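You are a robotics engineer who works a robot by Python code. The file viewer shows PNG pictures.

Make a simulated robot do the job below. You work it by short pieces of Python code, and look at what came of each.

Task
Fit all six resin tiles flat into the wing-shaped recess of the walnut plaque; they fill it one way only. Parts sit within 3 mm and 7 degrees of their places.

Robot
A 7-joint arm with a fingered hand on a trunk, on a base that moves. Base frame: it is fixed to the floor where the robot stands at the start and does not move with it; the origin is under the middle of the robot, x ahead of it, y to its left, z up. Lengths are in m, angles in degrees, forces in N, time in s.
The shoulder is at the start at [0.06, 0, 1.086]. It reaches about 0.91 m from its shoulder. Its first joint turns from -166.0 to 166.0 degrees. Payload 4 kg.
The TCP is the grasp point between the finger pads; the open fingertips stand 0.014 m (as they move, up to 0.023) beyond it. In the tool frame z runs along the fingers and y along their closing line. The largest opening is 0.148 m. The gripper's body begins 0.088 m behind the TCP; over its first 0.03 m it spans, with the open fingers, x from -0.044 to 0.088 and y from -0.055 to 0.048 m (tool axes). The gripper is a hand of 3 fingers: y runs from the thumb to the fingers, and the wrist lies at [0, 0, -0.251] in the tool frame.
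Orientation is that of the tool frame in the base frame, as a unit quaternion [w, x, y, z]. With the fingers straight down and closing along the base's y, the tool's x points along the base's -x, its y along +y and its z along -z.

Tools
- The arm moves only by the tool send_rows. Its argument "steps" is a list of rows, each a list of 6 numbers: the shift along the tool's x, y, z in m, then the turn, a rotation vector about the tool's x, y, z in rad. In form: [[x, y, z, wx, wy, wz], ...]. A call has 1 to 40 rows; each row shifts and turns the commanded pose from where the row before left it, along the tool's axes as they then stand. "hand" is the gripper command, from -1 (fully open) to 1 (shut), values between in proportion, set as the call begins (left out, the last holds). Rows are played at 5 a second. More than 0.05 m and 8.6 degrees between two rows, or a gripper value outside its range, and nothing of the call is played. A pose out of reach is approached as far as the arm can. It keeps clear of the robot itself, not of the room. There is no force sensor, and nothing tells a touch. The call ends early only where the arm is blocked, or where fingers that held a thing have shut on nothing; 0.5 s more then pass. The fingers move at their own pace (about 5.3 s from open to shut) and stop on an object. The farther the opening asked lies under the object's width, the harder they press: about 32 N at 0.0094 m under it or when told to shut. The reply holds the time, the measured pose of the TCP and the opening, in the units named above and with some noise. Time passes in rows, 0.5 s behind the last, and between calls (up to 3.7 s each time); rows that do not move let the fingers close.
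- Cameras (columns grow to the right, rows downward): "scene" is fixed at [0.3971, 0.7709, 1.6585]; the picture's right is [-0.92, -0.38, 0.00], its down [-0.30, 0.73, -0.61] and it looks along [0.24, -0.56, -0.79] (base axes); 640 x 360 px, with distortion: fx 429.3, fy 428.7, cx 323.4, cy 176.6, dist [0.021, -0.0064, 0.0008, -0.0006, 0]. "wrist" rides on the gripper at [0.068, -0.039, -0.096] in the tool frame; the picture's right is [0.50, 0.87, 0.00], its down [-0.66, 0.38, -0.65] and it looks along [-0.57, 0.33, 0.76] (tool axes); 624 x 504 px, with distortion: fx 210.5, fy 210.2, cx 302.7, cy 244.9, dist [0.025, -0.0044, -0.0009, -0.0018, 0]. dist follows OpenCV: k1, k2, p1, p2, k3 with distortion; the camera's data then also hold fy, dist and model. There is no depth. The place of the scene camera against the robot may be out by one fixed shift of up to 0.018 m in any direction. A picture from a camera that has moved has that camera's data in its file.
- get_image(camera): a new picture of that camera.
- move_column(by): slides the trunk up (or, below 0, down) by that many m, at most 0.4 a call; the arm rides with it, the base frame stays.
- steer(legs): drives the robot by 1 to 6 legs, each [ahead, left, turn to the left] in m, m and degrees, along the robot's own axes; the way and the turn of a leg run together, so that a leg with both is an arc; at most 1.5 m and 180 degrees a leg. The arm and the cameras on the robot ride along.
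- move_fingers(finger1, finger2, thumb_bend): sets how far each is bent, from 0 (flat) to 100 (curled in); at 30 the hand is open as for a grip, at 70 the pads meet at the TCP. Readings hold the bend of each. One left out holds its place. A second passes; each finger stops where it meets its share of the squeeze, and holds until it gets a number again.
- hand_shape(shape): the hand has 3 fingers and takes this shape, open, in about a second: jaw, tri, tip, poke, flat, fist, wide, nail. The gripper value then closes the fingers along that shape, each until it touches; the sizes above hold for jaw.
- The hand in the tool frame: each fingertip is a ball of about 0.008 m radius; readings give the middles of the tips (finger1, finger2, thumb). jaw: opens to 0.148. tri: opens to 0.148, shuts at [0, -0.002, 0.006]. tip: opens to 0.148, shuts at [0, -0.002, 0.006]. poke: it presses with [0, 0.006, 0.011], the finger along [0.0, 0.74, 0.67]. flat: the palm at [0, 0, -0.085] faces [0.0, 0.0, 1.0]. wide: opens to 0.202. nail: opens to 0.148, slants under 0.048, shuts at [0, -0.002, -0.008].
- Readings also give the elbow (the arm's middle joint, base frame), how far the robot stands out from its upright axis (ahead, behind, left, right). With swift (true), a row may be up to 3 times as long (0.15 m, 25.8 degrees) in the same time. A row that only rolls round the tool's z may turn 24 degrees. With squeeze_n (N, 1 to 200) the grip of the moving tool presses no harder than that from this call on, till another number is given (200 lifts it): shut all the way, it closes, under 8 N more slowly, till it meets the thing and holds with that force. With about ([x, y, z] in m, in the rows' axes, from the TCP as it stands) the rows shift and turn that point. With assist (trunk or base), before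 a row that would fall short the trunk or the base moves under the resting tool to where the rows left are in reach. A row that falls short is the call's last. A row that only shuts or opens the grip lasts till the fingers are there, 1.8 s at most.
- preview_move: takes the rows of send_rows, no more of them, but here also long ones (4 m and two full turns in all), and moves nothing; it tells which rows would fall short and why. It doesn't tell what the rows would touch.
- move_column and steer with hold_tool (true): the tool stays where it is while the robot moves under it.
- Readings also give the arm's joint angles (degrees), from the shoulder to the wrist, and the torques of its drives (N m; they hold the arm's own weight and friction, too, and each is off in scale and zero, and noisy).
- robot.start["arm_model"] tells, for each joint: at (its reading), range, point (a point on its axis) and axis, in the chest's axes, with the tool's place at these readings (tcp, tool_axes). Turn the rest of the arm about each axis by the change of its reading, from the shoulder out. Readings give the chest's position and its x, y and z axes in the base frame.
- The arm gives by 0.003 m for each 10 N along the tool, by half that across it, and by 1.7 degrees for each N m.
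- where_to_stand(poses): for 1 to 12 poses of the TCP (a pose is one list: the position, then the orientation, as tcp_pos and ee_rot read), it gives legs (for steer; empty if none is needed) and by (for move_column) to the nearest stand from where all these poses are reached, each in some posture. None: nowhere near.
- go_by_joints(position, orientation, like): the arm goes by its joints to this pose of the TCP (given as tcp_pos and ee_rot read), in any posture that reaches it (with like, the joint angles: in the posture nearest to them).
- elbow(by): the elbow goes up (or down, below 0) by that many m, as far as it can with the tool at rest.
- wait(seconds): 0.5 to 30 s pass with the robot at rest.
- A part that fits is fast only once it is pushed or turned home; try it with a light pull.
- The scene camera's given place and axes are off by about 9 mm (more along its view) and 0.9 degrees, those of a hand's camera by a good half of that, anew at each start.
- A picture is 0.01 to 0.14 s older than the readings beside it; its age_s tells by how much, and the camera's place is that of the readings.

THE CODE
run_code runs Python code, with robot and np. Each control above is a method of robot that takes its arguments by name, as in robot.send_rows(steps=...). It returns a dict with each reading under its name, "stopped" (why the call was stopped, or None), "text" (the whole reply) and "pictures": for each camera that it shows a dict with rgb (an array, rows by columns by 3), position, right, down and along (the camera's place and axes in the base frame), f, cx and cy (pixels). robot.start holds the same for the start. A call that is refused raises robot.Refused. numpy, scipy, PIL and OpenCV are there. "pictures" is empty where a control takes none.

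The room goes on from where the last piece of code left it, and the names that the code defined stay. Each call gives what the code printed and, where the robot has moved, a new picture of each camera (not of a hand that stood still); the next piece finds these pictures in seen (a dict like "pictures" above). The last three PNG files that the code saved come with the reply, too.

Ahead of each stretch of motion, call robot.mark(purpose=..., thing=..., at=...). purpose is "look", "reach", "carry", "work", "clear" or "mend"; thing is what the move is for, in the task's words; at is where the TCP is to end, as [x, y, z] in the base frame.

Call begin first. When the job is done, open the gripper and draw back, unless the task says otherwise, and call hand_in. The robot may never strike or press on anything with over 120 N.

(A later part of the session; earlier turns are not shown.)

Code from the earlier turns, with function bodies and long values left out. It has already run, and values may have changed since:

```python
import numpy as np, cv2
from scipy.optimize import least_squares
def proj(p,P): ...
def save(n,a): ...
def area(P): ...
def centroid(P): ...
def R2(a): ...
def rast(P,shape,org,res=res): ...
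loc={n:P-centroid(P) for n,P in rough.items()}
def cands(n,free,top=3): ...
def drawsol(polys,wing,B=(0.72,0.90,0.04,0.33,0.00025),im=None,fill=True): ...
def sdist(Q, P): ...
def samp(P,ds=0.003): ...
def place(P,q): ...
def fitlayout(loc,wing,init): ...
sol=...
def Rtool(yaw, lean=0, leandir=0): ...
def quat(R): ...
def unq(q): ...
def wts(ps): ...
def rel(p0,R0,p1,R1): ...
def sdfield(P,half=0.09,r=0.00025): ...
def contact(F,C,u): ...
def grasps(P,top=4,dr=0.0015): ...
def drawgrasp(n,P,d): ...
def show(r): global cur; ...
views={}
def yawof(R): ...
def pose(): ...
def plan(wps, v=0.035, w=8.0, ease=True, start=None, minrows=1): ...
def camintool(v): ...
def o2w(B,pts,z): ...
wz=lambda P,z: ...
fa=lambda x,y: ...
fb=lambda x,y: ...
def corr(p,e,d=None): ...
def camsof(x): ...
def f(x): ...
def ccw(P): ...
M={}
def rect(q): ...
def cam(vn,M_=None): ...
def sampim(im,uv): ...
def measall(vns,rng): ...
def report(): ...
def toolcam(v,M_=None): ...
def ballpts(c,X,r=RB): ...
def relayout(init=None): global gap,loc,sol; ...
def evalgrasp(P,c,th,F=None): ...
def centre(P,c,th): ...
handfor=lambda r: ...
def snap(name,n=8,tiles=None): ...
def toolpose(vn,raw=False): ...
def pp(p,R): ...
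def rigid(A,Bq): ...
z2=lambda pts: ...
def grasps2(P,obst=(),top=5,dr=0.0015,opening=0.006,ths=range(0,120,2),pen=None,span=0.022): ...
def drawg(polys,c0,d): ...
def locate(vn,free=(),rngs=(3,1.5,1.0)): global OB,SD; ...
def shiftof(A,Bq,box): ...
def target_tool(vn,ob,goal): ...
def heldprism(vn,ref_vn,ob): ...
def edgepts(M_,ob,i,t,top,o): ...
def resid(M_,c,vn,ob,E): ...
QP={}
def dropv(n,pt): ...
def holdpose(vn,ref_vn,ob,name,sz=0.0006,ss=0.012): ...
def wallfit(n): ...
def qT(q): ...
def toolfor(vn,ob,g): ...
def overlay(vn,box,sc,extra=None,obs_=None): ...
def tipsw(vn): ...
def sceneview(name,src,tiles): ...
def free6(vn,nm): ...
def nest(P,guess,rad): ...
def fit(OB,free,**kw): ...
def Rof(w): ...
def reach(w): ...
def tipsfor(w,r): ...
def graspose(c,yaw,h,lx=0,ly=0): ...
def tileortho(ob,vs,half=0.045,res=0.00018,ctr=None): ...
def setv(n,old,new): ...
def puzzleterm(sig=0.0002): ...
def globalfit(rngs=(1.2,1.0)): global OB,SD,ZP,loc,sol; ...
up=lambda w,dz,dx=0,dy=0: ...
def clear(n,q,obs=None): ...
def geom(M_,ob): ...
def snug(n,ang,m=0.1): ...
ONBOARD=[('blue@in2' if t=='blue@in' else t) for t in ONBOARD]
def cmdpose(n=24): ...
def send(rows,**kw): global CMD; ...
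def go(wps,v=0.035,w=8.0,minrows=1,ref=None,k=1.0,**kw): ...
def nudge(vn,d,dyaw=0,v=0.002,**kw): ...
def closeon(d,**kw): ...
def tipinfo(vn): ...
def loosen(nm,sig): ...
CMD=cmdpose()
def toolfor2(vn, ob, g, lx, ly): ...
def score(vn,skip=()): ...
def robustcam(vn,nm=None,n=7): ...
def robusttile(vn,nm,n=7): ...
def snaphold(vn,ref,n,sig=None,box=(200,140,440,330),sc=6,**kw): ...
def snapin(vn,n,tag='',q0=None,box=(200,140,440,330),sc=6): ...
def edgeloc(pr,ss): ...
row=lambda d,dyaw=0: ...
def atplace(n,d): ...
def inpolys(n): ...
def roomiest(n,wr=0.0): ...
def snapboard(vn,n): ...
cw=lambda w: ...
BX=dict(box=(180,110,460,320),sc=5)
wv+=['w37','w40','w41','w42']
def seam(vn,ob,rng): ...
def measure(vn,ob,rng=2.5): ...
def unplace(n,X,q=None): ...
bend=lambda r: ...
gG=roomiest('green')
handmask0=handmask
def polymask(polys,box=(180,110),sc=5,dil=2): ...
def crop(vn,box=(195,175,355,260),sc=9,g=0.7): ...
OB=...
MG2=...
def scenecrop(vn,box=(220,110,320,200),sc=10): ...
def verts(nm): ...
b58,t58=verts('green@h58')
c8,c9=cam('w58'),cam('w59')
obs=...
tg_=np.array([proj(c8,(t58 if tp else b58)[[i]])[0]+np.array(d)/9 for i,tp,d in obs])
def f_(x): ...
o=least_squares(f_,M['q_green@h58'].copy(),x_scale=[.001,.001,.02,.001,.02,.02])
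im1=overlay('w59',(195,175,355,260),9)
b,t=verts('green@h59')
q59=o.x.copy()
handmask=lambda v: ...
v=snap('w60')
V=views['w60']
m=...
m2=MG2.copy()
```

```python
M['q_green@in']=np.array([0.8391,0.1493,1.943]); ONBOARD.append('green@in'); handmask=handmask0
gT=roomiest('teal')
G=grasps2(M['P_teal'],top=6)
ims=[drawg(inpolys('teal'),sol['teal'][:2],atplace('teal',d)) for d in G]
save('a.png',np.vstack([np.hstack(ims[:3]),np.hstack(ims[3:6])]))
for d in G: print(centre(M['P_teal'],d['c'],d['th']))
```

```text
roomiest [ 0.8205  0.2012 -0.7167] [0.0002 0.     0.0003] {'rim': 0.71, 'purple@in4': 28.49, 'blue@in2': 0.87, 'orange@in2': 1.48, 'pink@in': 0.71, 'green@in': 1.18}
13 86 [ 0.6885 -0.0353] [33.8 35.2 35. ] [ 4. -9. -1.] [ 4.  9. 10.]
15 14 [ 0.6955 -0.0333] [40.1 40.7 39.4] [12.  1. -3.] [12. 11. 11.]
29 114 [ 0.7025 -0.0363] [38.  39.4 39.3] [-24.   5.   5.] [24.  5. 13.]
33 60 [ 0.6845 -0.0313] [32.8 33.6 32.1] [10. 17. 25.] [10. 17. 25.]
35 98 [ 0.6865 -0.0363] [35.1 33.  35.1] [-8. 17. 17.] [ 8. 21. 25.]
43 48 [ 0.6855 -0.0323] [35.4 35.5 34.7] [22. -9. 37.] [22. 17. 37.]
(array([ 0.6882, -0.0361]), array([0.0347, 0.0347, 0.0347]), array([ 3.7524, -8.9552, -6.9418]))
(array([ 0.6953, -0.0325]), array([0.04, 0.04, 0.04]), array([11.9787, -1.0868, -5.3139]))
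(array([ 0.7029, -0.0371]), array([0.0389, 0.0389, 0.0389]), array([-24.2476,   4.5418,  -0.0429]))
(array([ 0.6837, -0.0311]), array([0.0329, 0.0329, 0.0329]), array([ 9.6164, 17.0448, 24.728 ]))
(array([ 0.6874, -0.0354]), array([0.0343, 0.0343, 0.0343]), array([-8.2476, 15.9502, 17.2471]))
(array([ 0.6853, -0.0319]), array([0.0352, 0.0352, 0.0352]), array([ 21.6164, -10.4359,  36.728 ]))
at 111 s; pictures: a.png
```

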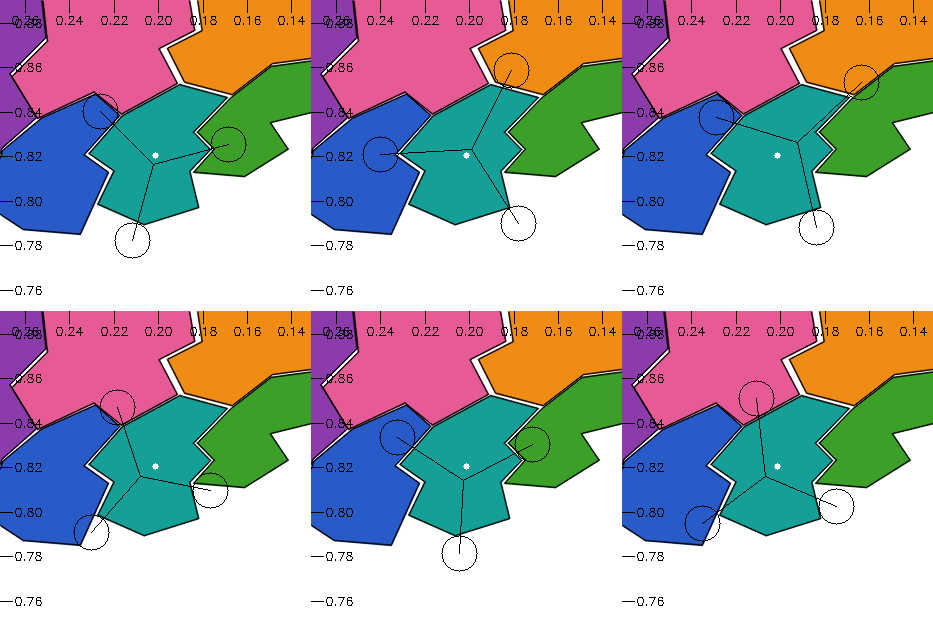

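```python
for th in(96,98,99,100,102): print(th,centre(M['P_teal'],np.array([0.6874,-0.0354]),th))
thT=99; cT=centre(M['P_teal'],np.array([0.6874,-0.0354]),thT)[0]
Pt=place(loc['teal'],sol['teal']); d=atplace('teal',dict(c=cT,th=thT)); rT=evalgrasp(M['P_teal'],cT,thT)[0]
print([d['c']+rT[k]*np.array([np.cos(np.radians(d['th']+120*k)),np.sin(np.radians(d['th']+120*k))]) for k in range(3)],nest(Pt,np.array([0.831,0.1843]),0.0085))
wT=graspose(cT,thT+240-360-30,0.0024); print(wT,reach(wT))
robot.mark(purpose='reach',thing='teal resin tile',at=[round(x,4) for x in wT[:3]])
p=CMD[0]; w_=cw(wT)
go([[p[0]-0.01,p[1]-0.015,p[2]+0.014,5,4.5,-3],[0.75,0.07,0.858,-22,2,-1.5],up(w_,0.038,0.006,0.01),up(w_,0.020)],v=0.03,hand=handfor(0.0405))
snapboard('w61','teal');
```

```text
96 (array([ 0.6876, -0.0358]), array([0.0344, 0.0344, 0.0344]), array([-6.2476, 12.1972, 19.4239]))
98 (array([ 0.6874, -0.0354]), array([0.0343, 0.0343, 0.0343]), array([-8.2476, 15.9502, 17.2471]))
99 (array([ 0.6888, -0.0357]), array([0.0346, 0.0346, 0.0346]), array([ -9.2476,  19.5418, -72.1918]))
100 (array([ 0.6912, -0.0362]), array([0.0352, 0.0352, 0.0352]), array([-10.2476,  18.5418, -73.1918]))
102 (array([ 0.6962, -0.0373]), array([0.0366, 0.0366, 0.0366]), array([-12.2476,  16.5418, -75.1918]))
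[array([0.8346, 0.231 ]), array([0.7816, 0.203 ]), array([0.8324, 0.1711])] [0.8311 0.1724]
[0.6887701863695368, -0.03568628300227409, 0.8074, -51, 0, 0] 0.518
11 rows; cmd (array([ 0.6872, -0.0357,  0.8271]), -51.0, array([-0.,  0.]))
{'stopped': None, 'clock': 114.0, 'tcp_pos': [0.6877, -0.0368, 0.8266], 'ee_rot': [0.002, 0.431, 0.902, 0.002], 'width': 0.0651, 'bend': [53.0, 53.0, 52.0], 'fingertips': [[0.035, 0.0206, 0.0064], [-0.0354, 0.0197, 0.0058], [-0.0005, -0.0414, 0.0058]], 'joint angles': [15.2, 47.2, -11.2, 90.6, 12.3, 43.4, -71.7], 'joint torques': [-1.1, -24.61, -2.32, -3.64, -0.11, -0.09, 0.06], 'elbow': [0.4752, 0.0876, 1.2875], 'robot x, y, heading': [0.1571, 0.1724, -1.1], 'chest position': [0.1552, 0.1722, 1.0849]}
88 88 88 88 87 
w61 tool (array([ 0.6892, -0.037 ,  0.827 ]), -51.2, array([ 0.28, -0.07])) raw (array([ 0.6886, -0.0368,  0.8267]), -51.12, array([ 0.24, -0.22])) sd [0.0001 0.0002 0.0001 0.0005 0.0005 0.0005]
q_teal@b61 [ 0.6922 -0.0336  0.0047] [0.0001 0.0001 0.0015]
{'board': (67, 0.08), 'plaq': (11, 0.3), 'orange@in2': (86, 0.18), 'pink@in': (5, 0.09), 'green@in': (32, 0.27), 'teal@b61': (153, 0.1)}
was [ 0.6922 -0.0334]
[[ 0.6834  0.0033  0.8208]
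 [ 0.7268 -0.0522  0.8212]
 [ 0.6573 -0.0633  0.8211]] [0.0136 0.0122 0.0156]
at 114 s; pictures: scene, wrist, a.png
```

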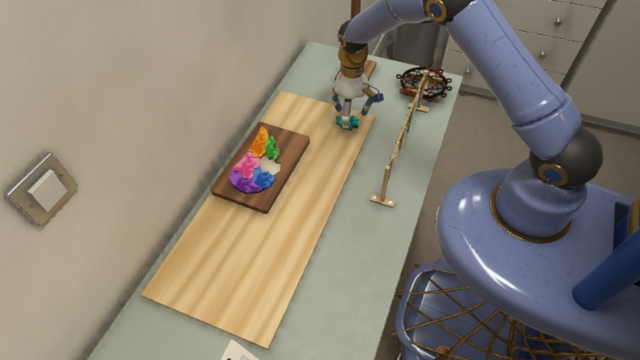

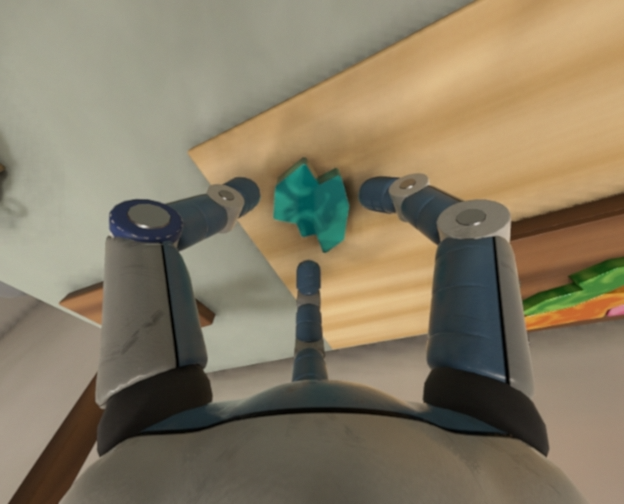

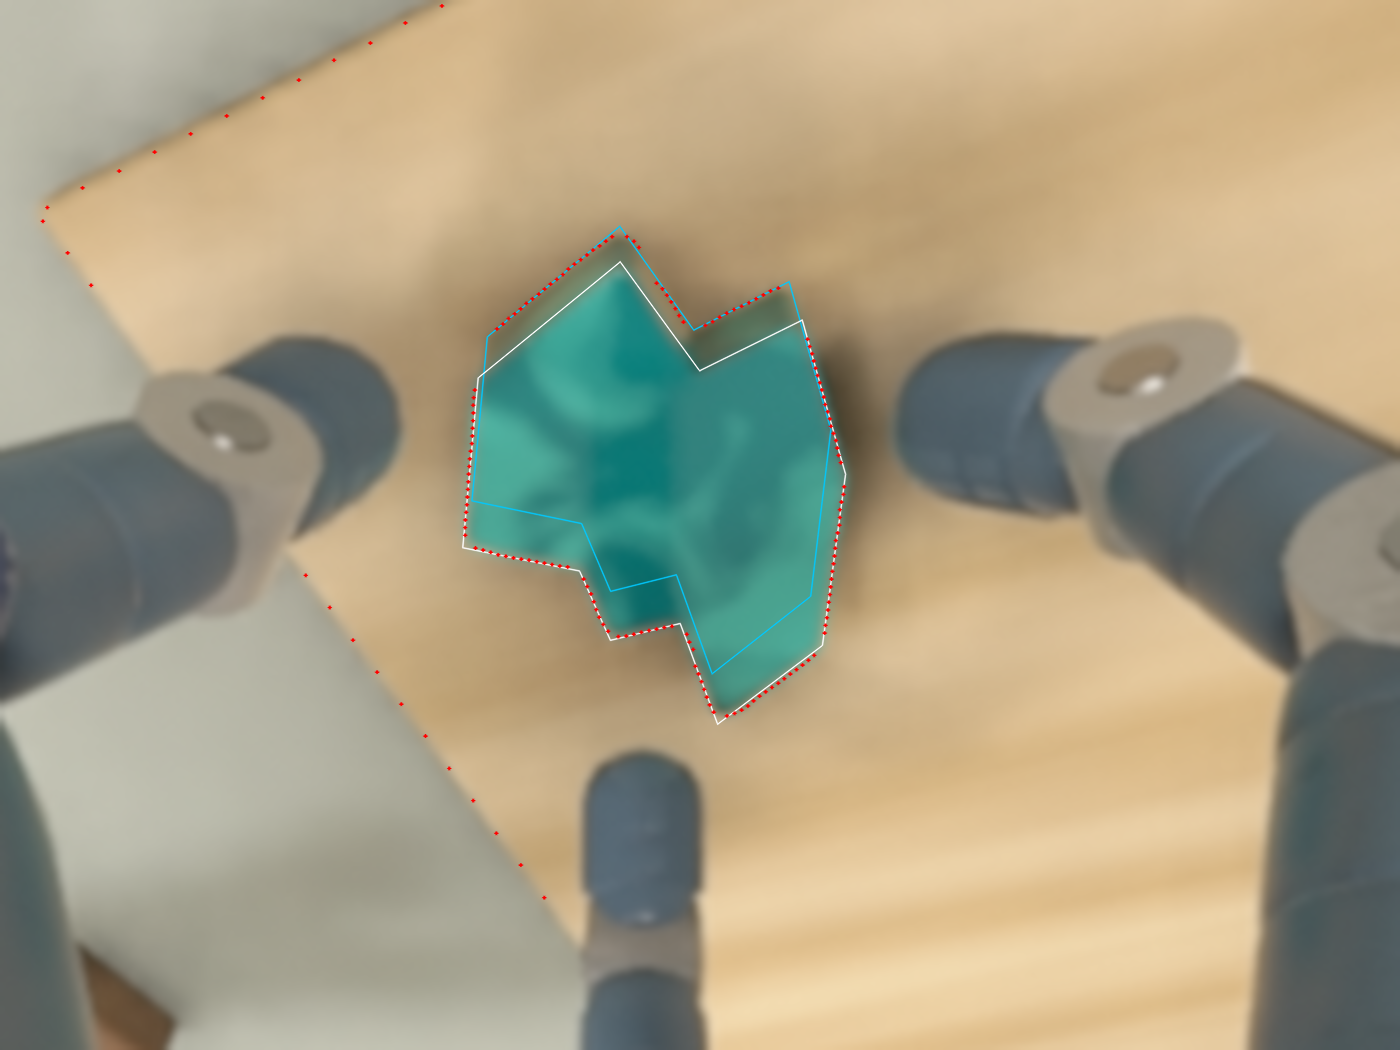

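```python
wT=[0.6874,-0.0359,0.8074,-52.2]
w_=[0.6859,-0.0356,0.8068,-52.1]
go([up(w_,0.011),w_],v=0.005)
snapboard('w62','teal'); print('target',wT)
```

```text
6 rows; cmd (array([ 0.6859, -0.0356,  0.8068]), -52.1, array([0., 0.]))
{'stopped': None, 'clock': 115.5, 'tcp_pos': [0.6856, -0.0352, 0.8074], 'ee_rot': [0.001, 0.438, 0.899, 0.002], 'width': 0.0651, 'bend': [53.0, 53.0, 52.0], 'fingertips': [[0.035, 0.0206, 0.0064], [-0.0354, 0.0197, 0.0058], [-0.0005, -0.0414, 0.0058]], 'joint angles': [15.4, 49.1, -10.8, 91.1, 12.8, 40.8, -71.3], 'joint torques': [-0.55, -24.35, -1.66, -3.38, 0.01, -0.08, -0.01], 'elbow': [0.4771, 0.0868, 1.2791], 'robot x, y, heading': [0.1571, 0.1724, -1.1], 'chest position': [0.1551, 0.1721, 1.0848]}
84 65 84 84 65 
w62 tool (array([ 0.6872, -0.0359,  0.8071]), -51.94, array([ 0.08, -0.18])) raw (array([ 0.6858, -0.0356,  0.8075]), -51.85, array([ 0.08, -0.2 ])) sd [0.0001 0.0001 0.0001 0.0004 0.0005 0.0005]
q_teal@b62 [ 0.6924 -0.0336  0.0078] [0.0001 0.0001 0.0015]
{'board': (70, 0.08), 'orange@in2': (87, 0.18), 'green@in': (32, 0.29), 'teal@b62': (157, 0.17)}
was [ 0.6922 -0.0334]
[[ 0.6818  0.0044  0.8008]
 [ 0.7245 -0.0516  0.8014]
 [ 0.6549 -0.0618  0.8012]] [0.0146 0.0119 0.016 ]
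target [0.6874, -0.0359, 0.8074, -52.2]
at 116 s; pictures: scene, wrist, a.png
```

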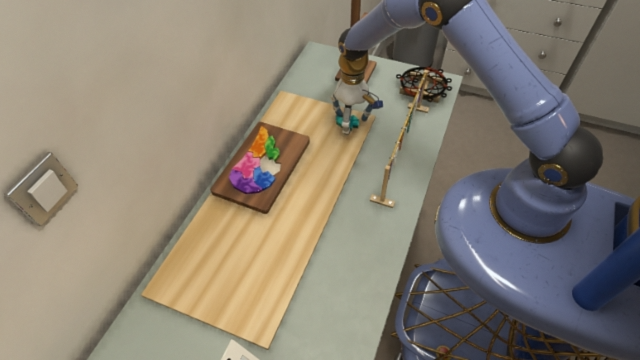

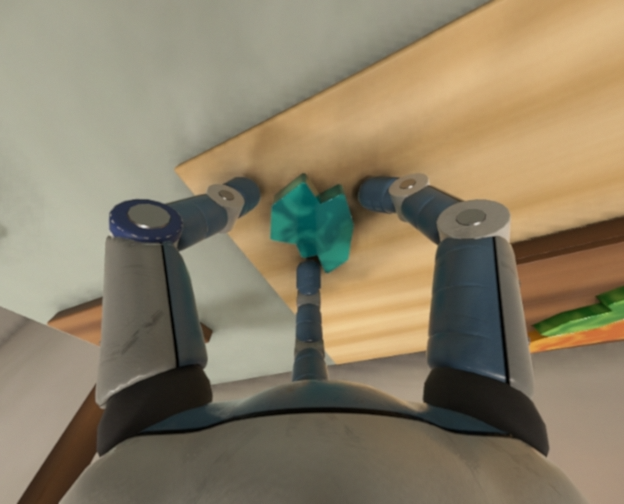

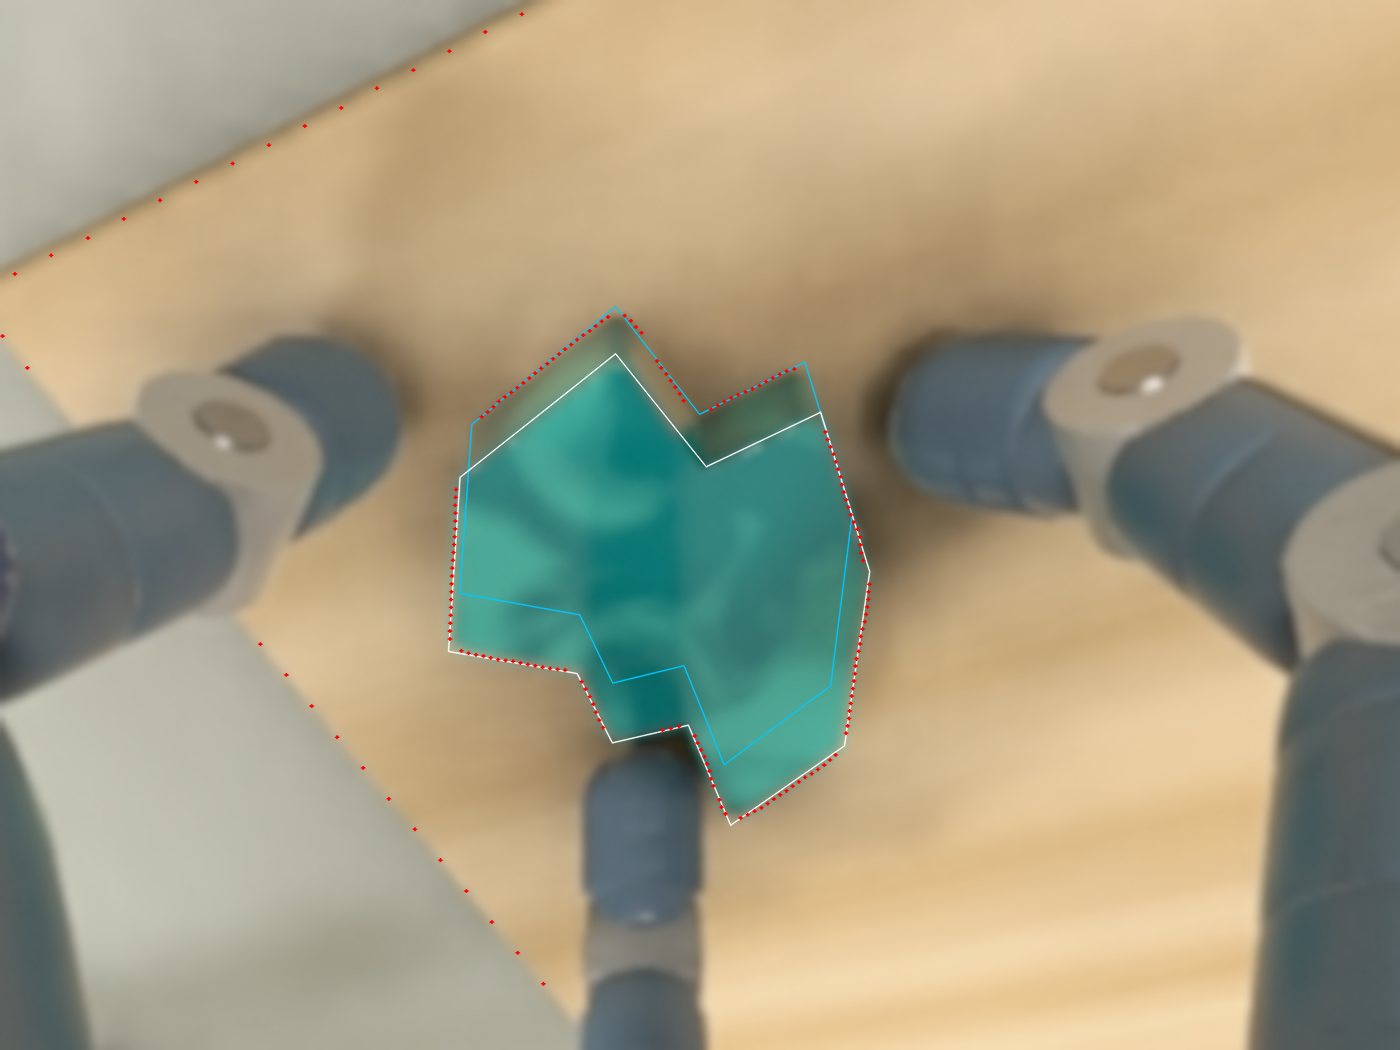

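```python
send([row([0,0.1,0.4])]+[[0]*6]*3,hand=1,squeeze_n=7)
snapboard('w63','teal');
```

```text
4 rows; cmd (array([ 0.6859, -0.0355,  0.8072]), -52.1, array([0., 0.]))
{'stopped': None, 'clock': 117.3, 'tcp_pos': [0.6856, -0.0356, 0.8084], 'ee_rot': [0.001, 0.438, 0.899, 0.002], 'width': 0.0488, 'bend': [57.0, 57.0, 57.0], 'fingertips': [[0.0274, 0.016, 0.0055], [-0.028, 0.0161, 0.0052], [-0.0002, -0.0315, 0.0047]], 'joint angles': [15.4, 49.1, -10.8, 91.1, 12.8, 40.9, -71.3], 'joint torques': [-0.79, -24.49, -2.05, -3.67, -0.04, -0.02, 0.03], 'elbow': [0.4771, 0.0868, 1.2791], 'robot x, y, heading': [0.1571, 0.1724, -1.1], 'chest position': [0.1552, 0.1722, 1.0848]}
85 85 85 85 85 
w63 tool (array([ 0.6872, -0.0362,  0.8072]), -51.91, array([ 0.13, -0.28])) raw (array([ 0.6869, -0.0357,  0.8084]), -51.82, array([ 0.11, -0.2 ])) sd [0.0001 0.0002 0.0001 0.0005 0.0005 0.0006]
q_teal@b63 [ 0.6923 -0.0342 -0.0115] [0.0001 0.0001 0.002 ]
{'board': (70, 0.08), 'orange@in2': (86, 0.19), 'green@in': (34, 0.25), 'teal@b63': (109, 0.09)}
was [ 0.6922 -0.0334]
[[ 0.6829 -0.0048  0.8017]
 [ 0.7172 -0.0483  0.8021]
 [ 0.6626 -0.0558  0.8023]] [0.0059 0.0065 0.0062]
at 117 s; pictures: scene, wrist, a.png
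```

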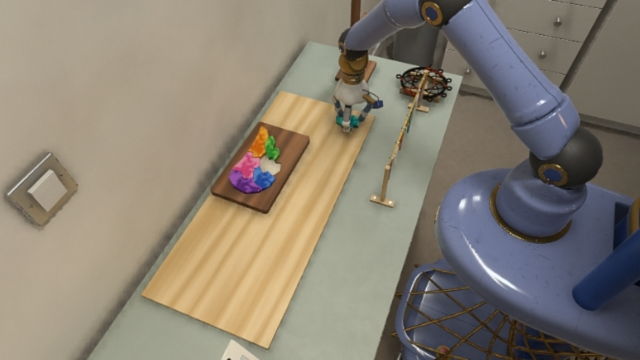

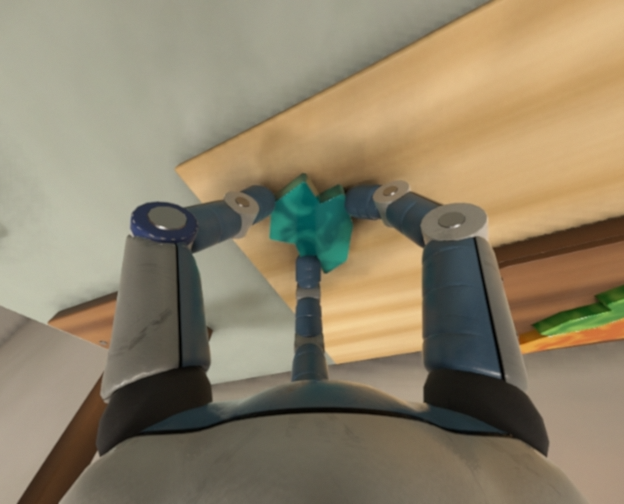

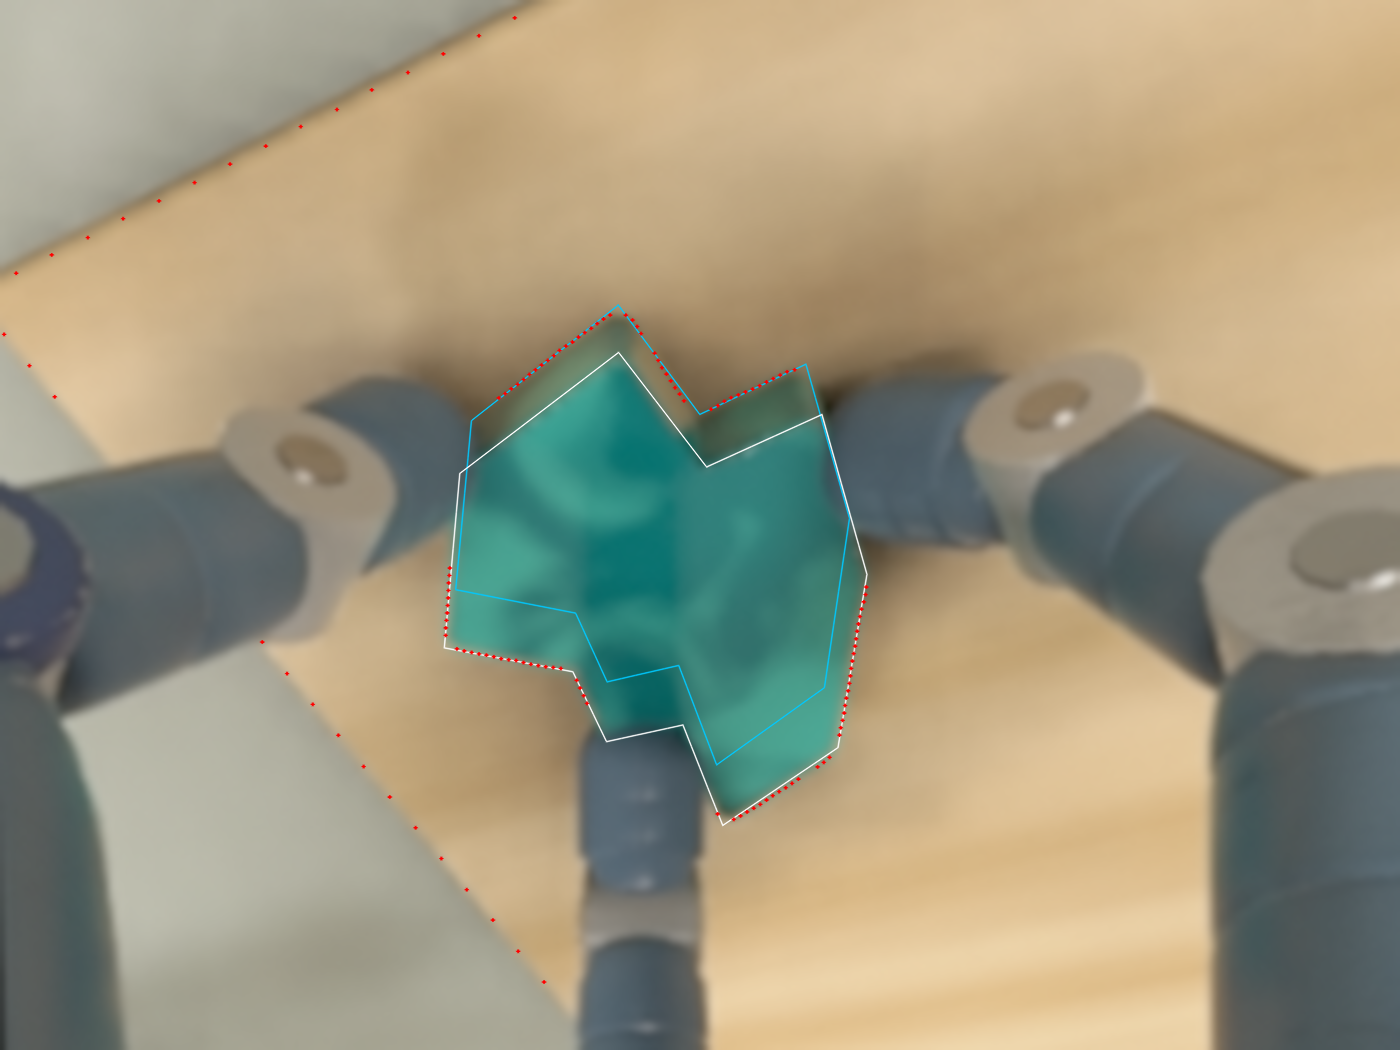

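```python
robot.mark(purpose='carry',thing='teal resin tile',at=[0.8155,0.2031,0.8335])
ONBOARD.remove('teal')
send([row([0,0,1]),row([0,0,3]),row([0,0,4]),row([0,0,4])])
snaphold('w64','w63','teal',sig=[.002,.002,.04,.002,.05,.05],**BX);
```

```text
4 rows; cmd (array([ 0.6859, -0.0355,  0.8192]), -52.1, array([0., 0.]))
{'stopped': None, 'clock': 118.4, 'tcp_pos': [0.686, -0.0355, 0.8194], 'ee_rot': [0.001, 0.436, 0.9, 0.001], 'width': 0.0488, 'bend': [57.0, 57.0, 57.0], 'fingertips': [[0.0274, 0.016, 0.0055], [-0.028, 0.0161, 0.0052], [-0.0002, -0.0315, 0.0047]], 'joint angles': [15.2, 47.7, -11.0, 91.3, 12.4, 42.1, -71.0], 'joint torques': [-0.69, -23.43, -2.08, -3.8, -0.03, 0.05, 0.04], 'elbow': [0.4742, 0.0894, 1.2867], 'robot x, y, heading': [0.1571, 0.1724, -1.1], 'chest position': [0.1551, 0.1722, 1.0849]}
89 89 89 89 89 89 89 
w64 tool (array([ 0.6873, -0.0355,  0.8198]), -51.93, array([ 0.09, -0.09])) raw (array([ 0.6867, -0.0358,  0.8192]), -51.89, array([ 0.11, -0.22])) sd [0.0001 0.0002 0.0002 0.0006 0.0007 0.0004]
q_teal@h64 [ 0.6926 -0.0335 -0.0059  0.8029  0.0092  0.0161] [0.0002 0.0002 0.0048 0.0002 0.0058 0.0138]
{'board': (69, 0.08), 'plaq': (8, 0.54), 'orange@in2': (99, 0.14), 'green@in': (33, 0.29), 'teal@h64': (66, 0.08)}
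pred [ 0.6923 -0.0335 -0.0119  0.803  -0.0032 -0.0008]
[[ 0.683  -0.0041  0.8144]
 [ 0.7172 -0.0476  0.8147]
 [ 0.6626 -0.0551  0.8151]] [0.006  0.0062 0.0062]
at 118 s; pictures: scene, wrist, a.png
```

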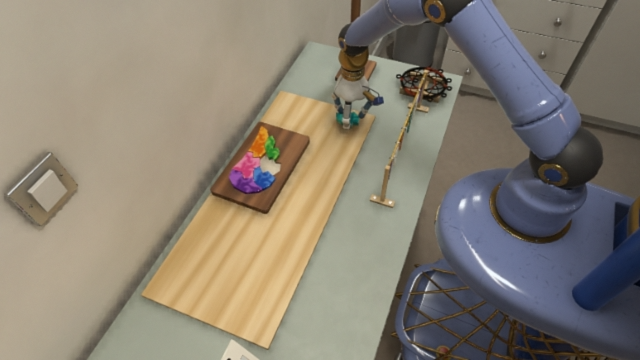

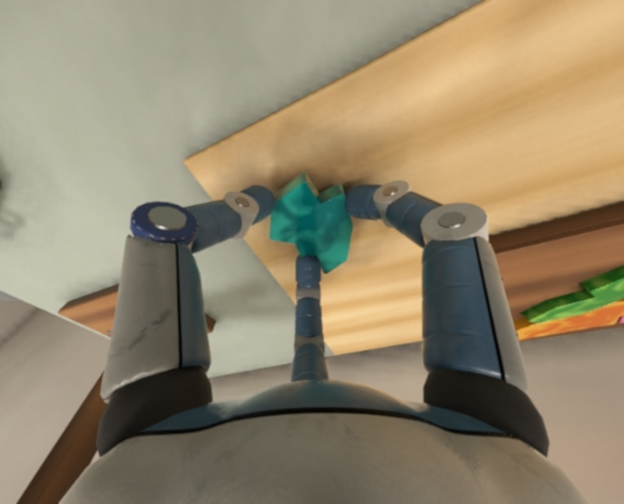

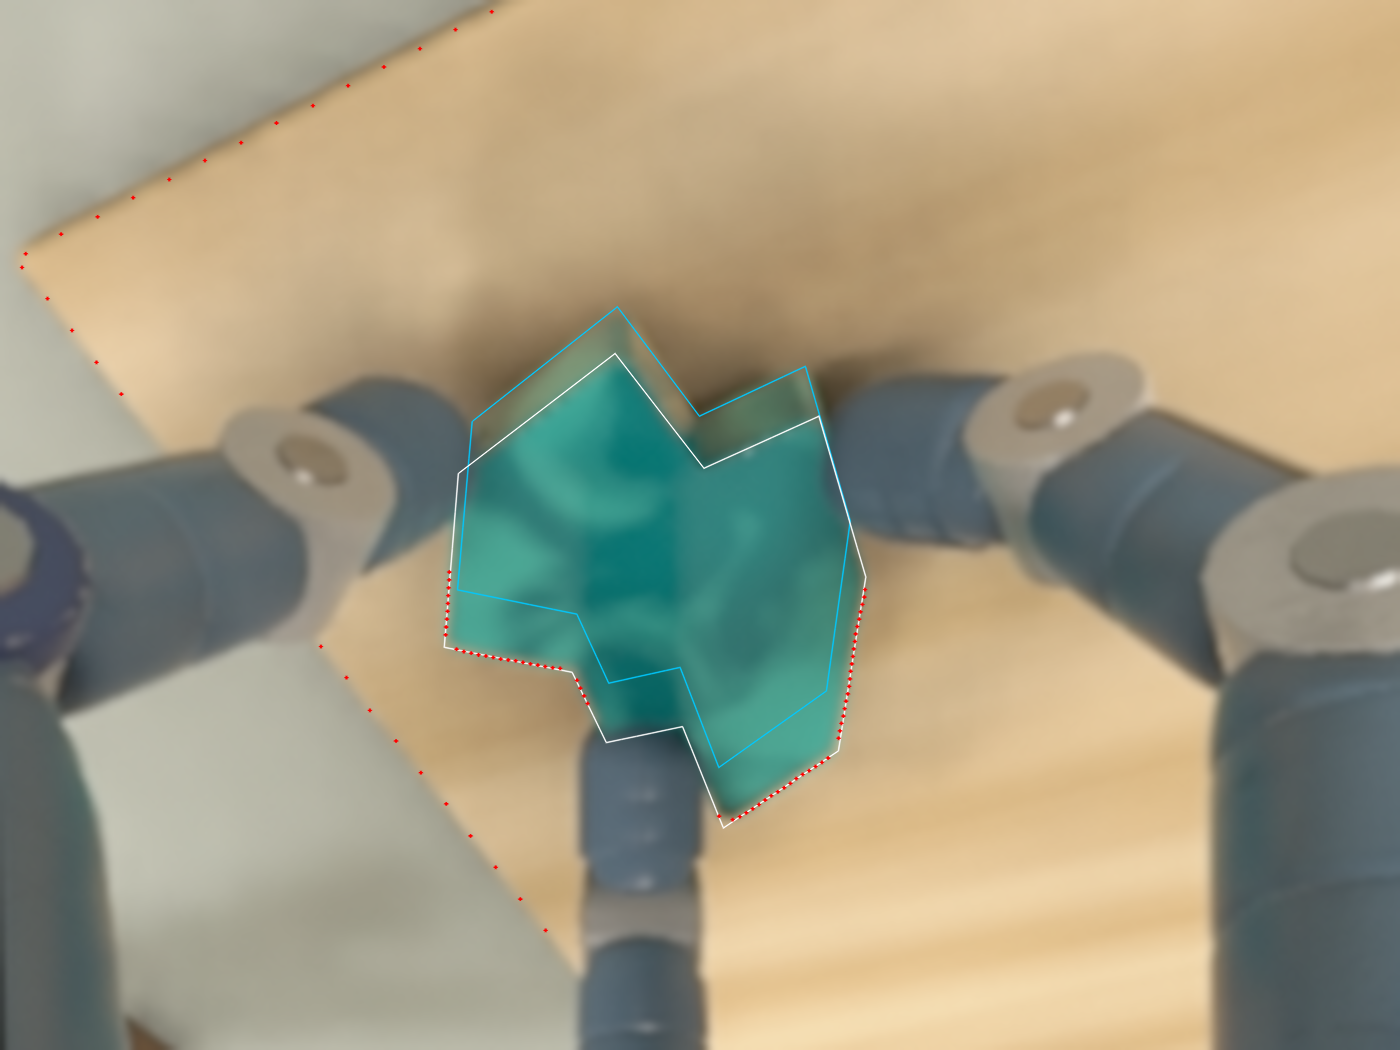

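```python
P0=M['P_teal'].copy(); wv+=['w48','w49','w61','w62','w63']; 
QP['q_green@in']=((lambda:(M['q_green@in']-[0.8391,0.1493,1.943])/[.0003,.0003,.008]),['q_green@in'])
QP['q_pink@in']=((lambda:(M['q_pink@in']-[0.8706,0.2247,-2.194])/[.0002,.0002,.004]),['q_pink@in'])
SEAM=False; globalfit(); SEAM=True; QP.pop('q_green@in'); QP.pop('q_pink@in')
print(((M['P_teal']-P0)*1000).round(2).T); print({t:M['q_'+t] for t in ONBOARD})
loosen('teal@h64',np.array([.0005,.0005,.01,.0003,.005,.005])); locate('w64',['q_teal@h64'],(1.2,1.0))
gT=roomiest('teal')
wP=toolfor('w64','teal@h64',np.r_[gT,0.8162]); print(wP,reach(wP))
p=CMD[0]; w_=cw(wP)
go([[p[0]+0.005,p[1]+0.008,0.853,-55],[0.755,0.09,0.866,-74],up(w_,0.028,-0.004,-0.007),up(w_,0.010)],v=0.025)
snaphold('w65','w64','teal',**BX); print(gT, M['q_teal@h65'][:3]-gT, clear('teal',M['q_teal@h65'][:3]))
```

```text
[0.7898 0.0201 0.0045 0.0127 0.     0.0005] [-0.0029  0.0062 -0.0013  0.0061 -0.0064  0.0001] gaps [0.7376 1.0713] {'purple': array([ 0.8515,  0.2777, -0.1576]), 'pink': array([ 0.8708,  0.2237, -2.1981]), 'orange': array([0.8753, 0.1439, 2.0687]), 'blue': array([ 0.8153,  0.2466, -2.1172]), 'green': array([0.8389, 0.1496, 1.9404]), 'teal': array([ 0.8202,  0.201 , -0.7171])}
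[[ 0.82  0.49 -0.14 -0.11 -0.06 -0.22 -0.32 -0.2  -0.23 -0.12  0.41]
 [-0.32 -0.06  0.09 -0.42  0.56 -0.34  0.2   0.11 -0.03  0.18 -0.05]]
{'purple@in4': array([ 0.8521,  0.2783, -0.153 ]), 'blue@in2': array([ 0.8153,  0.2474, -2.1314]), 'orange@in2': array([0.8757, 0.1428, 2.0738]), 'pink@in': array([ 0.8706,  0.2247, -2.1975]), 'green@in': array([0.8391, 0.1493, 1.943 ])}
w64 tool (array([ 0.6871, -0.0355,  0.82  ]), -51.93, array([ 0.08, -0.08])) raw (array([ 0.6867, -0.0358,  0.8192]), -51.89, array([ 0.11, -0.22])) sd [0.0001 0.0002 0.0002 0.0006 0.0007 0.0004]
q_teal@h64 [ 0.6925 -0.0336 -0.0091  0.8029 -0.005  -0.0017] [0.0001 0.0001 0.0031 0.0002 0.0029 0.0046]
{'board': (69, 0.09), 'plaq': (11, 0.46), 'orange@in2': (99, 0.14), 'green@in': (32, 0.3), 'teal@h64': (65, 0.05)}
roomiest [ 0.8207  0.2008 -0.733 ] [ 0.0006 -0.0002 -0.0159] {'rim': 0.66, 'purple@in4': 28.31, 'blue@in2': 0.73, 'orange@in2': 0.66, 'pink@in': 0.66, 'green@in': 0.67}
[0.8154436428178021, 0.20302081885238432, 0.833232473580782, -93.40291115448366, -0.10740318148830513, -0.39481136523525495] 0.5994
14 rows; cmd (array([0.8138, 0.203 , 0.8429]), -93.4, array([-0.11, -0.39]))
{'stopped': None, 'clock': 121.6, 'tcp_pos': [0.814, 0.2005, 0.8423], 'ee_rot': [0.002, 0.727, 0.687, 0.003], 'width': 0.0487, 'bend': [58.0, 57.0, 57.0], 'fingertips': [[0.0267, 0.0151, 0.0054], [-0.0276, 0.0167, 0.0061], [0.0, -0.0326, 0.0059]], 'joint angles': [-14.2, 59.4, -20.5, 64.3, 20.6, 59.3, -5.0], 'joint torques': [-0.44, -28.34, -2.93, -3.95, 0.1, -0.06, -0.01], 'elbow': [0.5173, 0.2325, 1.2253], 'robot x, y, heading': [0.1571, 0.1724, -1.1], 'chest position': [0.1547, 0.1723, 1.0845]}
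328 328 328 328 328 328 328 
w65 tool (array([0.8149, 0.2005, 0.8426]), -93.28, array([ 0.05, -0.35])) raw (array([0.8155, 0.1998, 0.8427]), -93.24, array([-0.04, -0.36])) sd [0.     0.     0.     0.0002 0.0003 0.0002]
q_teal@h65 [ 0.8201  0.1986 -0.7172  0.8253  0.0019  0.0039] [0.0001 0.0001 0.003  0.0002 0.0037 0.0063]
{'board': (41, 0.04), 'plaq': (93, 0.06), 'wing': (24, 0.27), 'purple@in4': (237, 0.11), 'blue@in2': (107, 0.09), 'orange@in2': (53, 0.08), 'pink@in': (108, 0.09), 'green@in': (14, 0.07), 'teal@h65': (99, 0.05)}
pred [ 0.8201  0.1983 -0.7308  0.8256 -0.0007  0.0028]
[[0.8315 0.2263 0.8373]
 [0.83   0.172  0.8366]
 [0.7823 0.2024 0.8365]] [0.0049 0.0066 0.0066]
[ 0.8207  0.2008 -0.733 ] [-0.0007 -0.0022  0.0158] {'rim': -1.43, 'purple@in4': 30.73, 'blue@in2': 2.99, 'orange@in2': 0.68, 'pink@in': 2.33, 'green@in': -0.83}
at 122 s; pictures: scene, wrist, a.png
```

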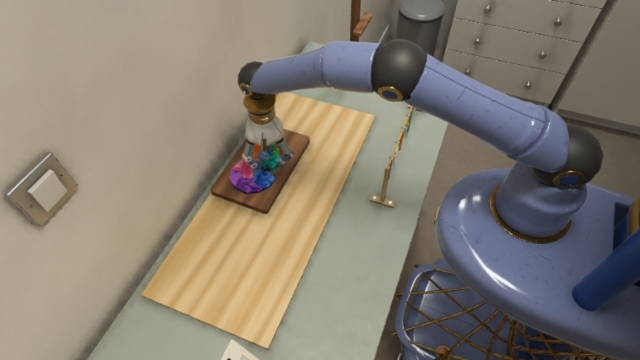

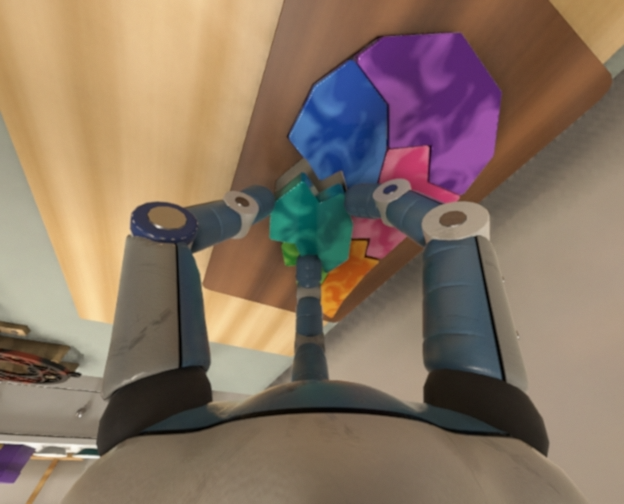

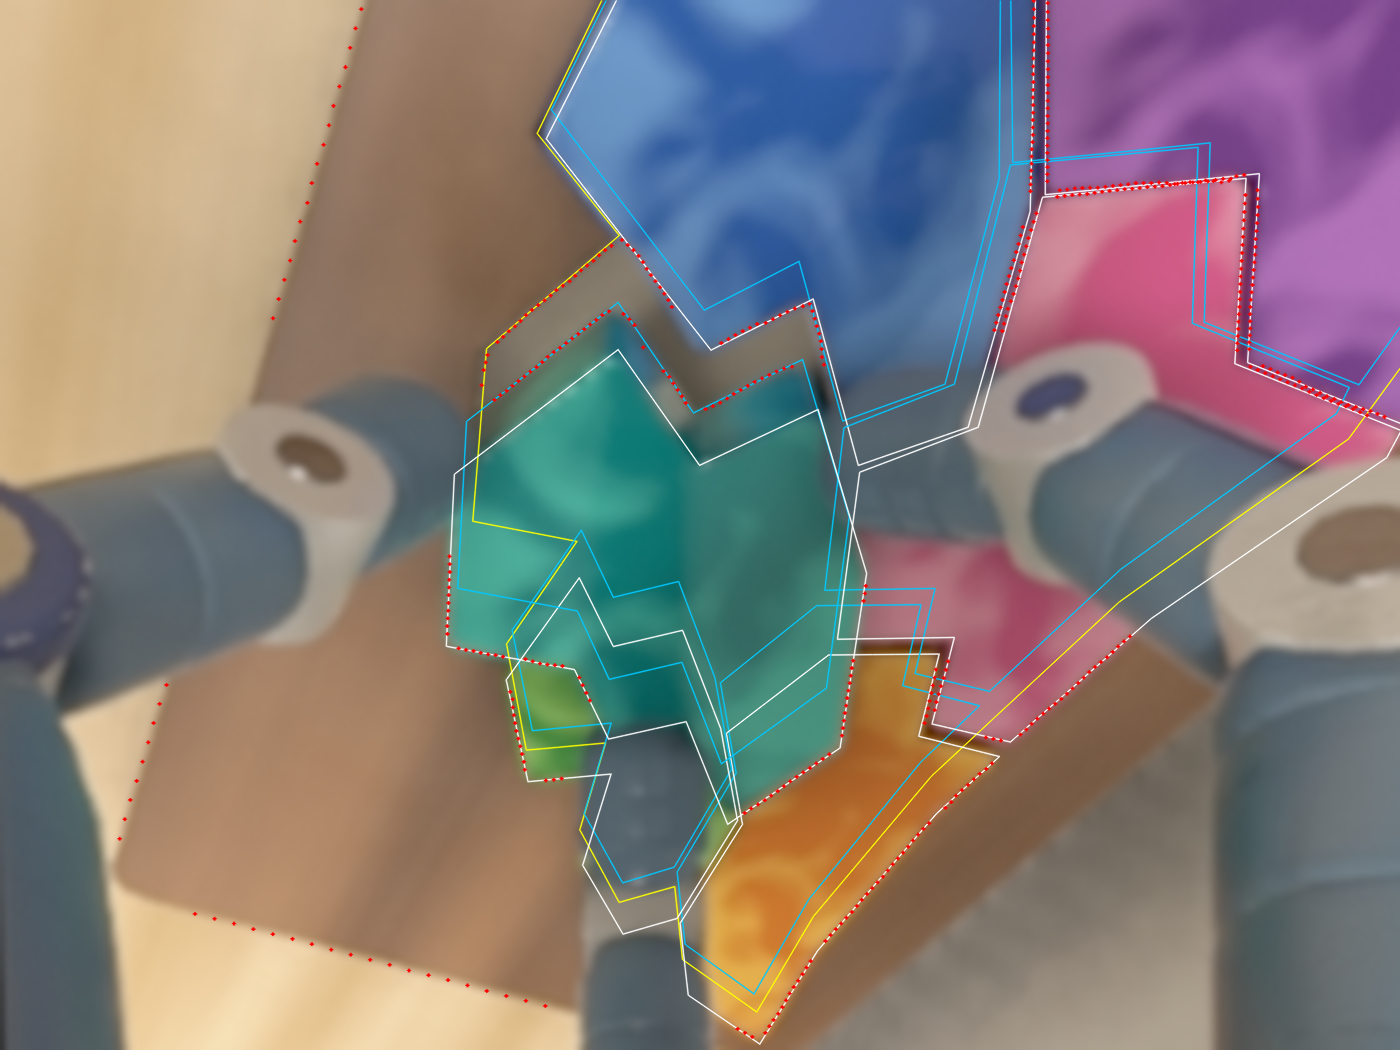

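```python
gT=np.array([0.8206,0.2009,-0.726]); print(clear('teal',gT))
nudge('w65',[[0.2,1.0,-2.0],[0.2,1.0,-5.0]],-0.4,v=0.002)
TB=dict(box=(230,140,400,300),sc=7)
snaphold('w66','w65','teal',**TB); print(gT, M['q_teal@h66'][:3]-gT, clear('teal',M['q_teal@h66'][:3]))
```

```text
{'rim': 0.44, 'purple@in4': 28.43, 'blue@in2': 0.92, 'orange@in2': 0.81, 'pink@in': 0.77, 'green@in': 0.92}
4 rows; cmd (array([0.814 , 0.204 , 0.8379]), -93.8, array([-0.11, -0.39]))
{'stopped': None, 'clock': 122.7, 'tcp_pos': [0.8133, 0.2035, 0.8386], 'ee_rot': [0.002, 0.729, 0.684, 0.003], 'width': 0.0487, 'bend': [58.0, 58.0, 57.0], 'fingertips': [[0.028, 0.0149, 0.0052], [-0.0276, 0.0167, 0.0061], [0.0004, -0.0311, 0.0056]], 'joint angles': [-14.4, 59.8, -20.5, 64.2, 20.8, 58.9, -4.4], 'joint torques': [-0.84, -27.48, -3.04, -4.13, 0.04, -0.07, 0.04], 'elbow': [0.5197, 0.2285, 1.2252], 'robot x, y, heading': [0.1571, 0.1724, -1.1], 'chest position': [0.1546, 0.1723, 1.0845]}
318 317 317 318 319 318 319 
w66 tool (array([0.8151, 0.2032, 0.8384]), -93.76, array([ 0.09, -0.42])) raw (array([0.814 , 0.2035, 0.8379]), -93.77, array([ 0.07, -0.53])) sd [0.     0.     0.     0.0002 0.0003 0.0002]
q_teal@h66 [ 0.8202  0.2014 -0.7234  0.8211  0.0107  0.0064] [0.0001 0.0001 0.0029 0.0002 0.0037 0.0063]
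{'board': (40, 0.04), 'plaq': (93, 0.05), 'wing': (20, 0.24), 'purple@in4': (224, 0.1), 'blue@in2': (94, 0.09), 'orange@in2': (52, 0.11), 'pink@in': (89, 0.08), 'green@in': (15, 0.06), 'teal@h66': (100, 0.06)}
pred [ 0.8204  0.2013 -0.7256  0.8211  0.0032  0.0045]
[[0.8319 0.2302 0.8334]
 [0.83   0.1746 0.8324]
 [0.7842 0.2057 0.8326]] [0.0059 0.0067 0.0049]
[ 0.8206  0.2009 -0.726 ] [-0.0004  0.0005  0.0026] {'rim': 0.18, 'purple@in4': 28.28, 'blue@in2': 0.72, 'orange@in2': 1.28, 'pink@in': 0.88, 'green@in': 1.11}
at 123 s; pictures: scene, wrist, a.png
```

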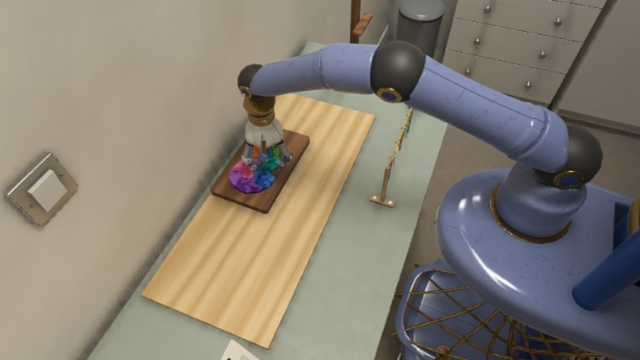

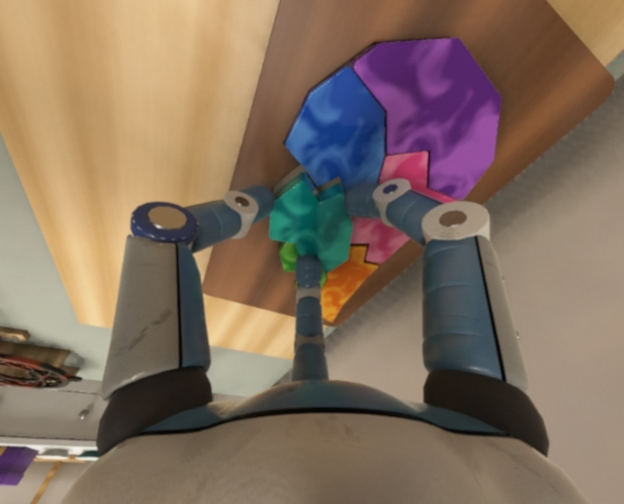

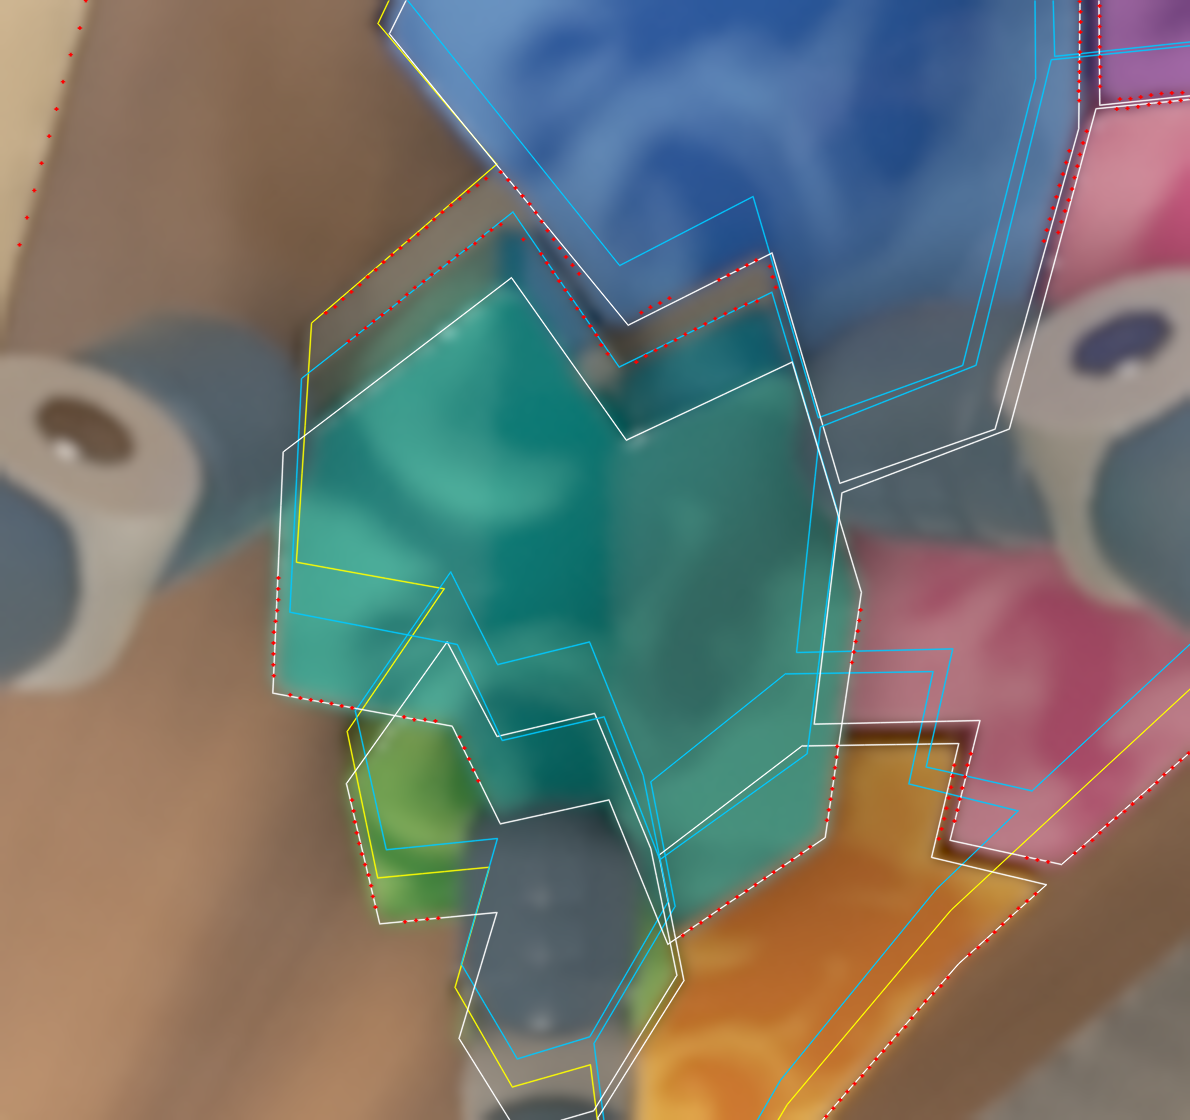

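```python
send([row([0.2,-0.2,-0.6],-0.1),row([0.2,-0.2,-1.0],-0.1),row([0,0,-1.0]),row([0,0,-0.8]),row([0,0,-0.4]),row([0,0,-0.2])])
snaphold('w67','w66','teal',**TB); print(gT, M['q_teal@h67'][:3]-gT, clear('teal',M['q_teal@h67'][:3]))
```

```text
6 rows; cmd (array([0.8144, 0.2036, 0.8339]), -94.0, array([-0.11, -0.39]))
{'stopped': None, 'clock': 123.9, 'tcp_pos': [0.8147, 0.2038, 0.8339], 'ee_rot': [0.002, 0.729, 0.684, 0.003], 'width': 0.0489, 'bend': [58.0, 58.0, 57.0], 'fingertips': [[0.027, 0.0144, 0.0053], [-0.0279, 0.015, 0.0048], [0.0004, -0.0311, 0.0056]], 'joint angles': [-14.3, 60.3, -20.4, 63.9, 20.8, 58.7, -4.3], 'joint torques': [-0.72, -27.91, -3.32, -4.31, 0.03, -0.03, 0.04], 'elbow': [0.5208, 0.2301, 1.2206], 'robot x, y, heading': [0.1571, 0.1724, -1.1], 'chest position': [0.1546, 0.1723, 1.0845]}
305 306 306 305 305 305 306 
w67 tool (array([0.8157, 0.2036, 0.8352]), -93.75, array([ 0.12, -0.39])) raw (array([0.8149, 0.203 , 0.8356]), -93.73, array([ 0.16, -0.35])) sd [0.     0.     0.     0.0003 0.0003 0.0002]
q_teal@h67 [ 0.8206  0.2016 -0.7452  0.8182  0.0113  0.0034] [0.0001 0.0001 0.0044 0.0002 0.0044 0.0076]
{'board': (37, 0.04), 'plaq': (94, 0.06), 'wing': (19, 0.29), 'purple@in4': (224, 0.1), 'blue@in2': (83, 0.09), 'orange@in2': (51, 0.12), 'pink@in': (89, 0.06), 'green@in': (15, 0.09), 'teal@h67': (83, 0.06)}
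pred [ 0.8208  0.2018 -0.7231  0.8179  0.0101  0.0069]
[[0.8319 0.2296 0.8301]
 [0.8289 0.1748 0.8304]
 [0.7848 0.2061 0.8294]] [0.0048 0.006  0.005 ]
[ 0.8206  0.2009 -0.726 ] [-0.      0.0007 -0.0192] {'rim': 0.19, 'purple@in4': 27.53, 'blue@in2': -0.32, 'orange@in2': 1.12, 'pink@in': 0.38, 'green@in': 0.62}
at 124 s; pictures: scene, wrist, a.png
```

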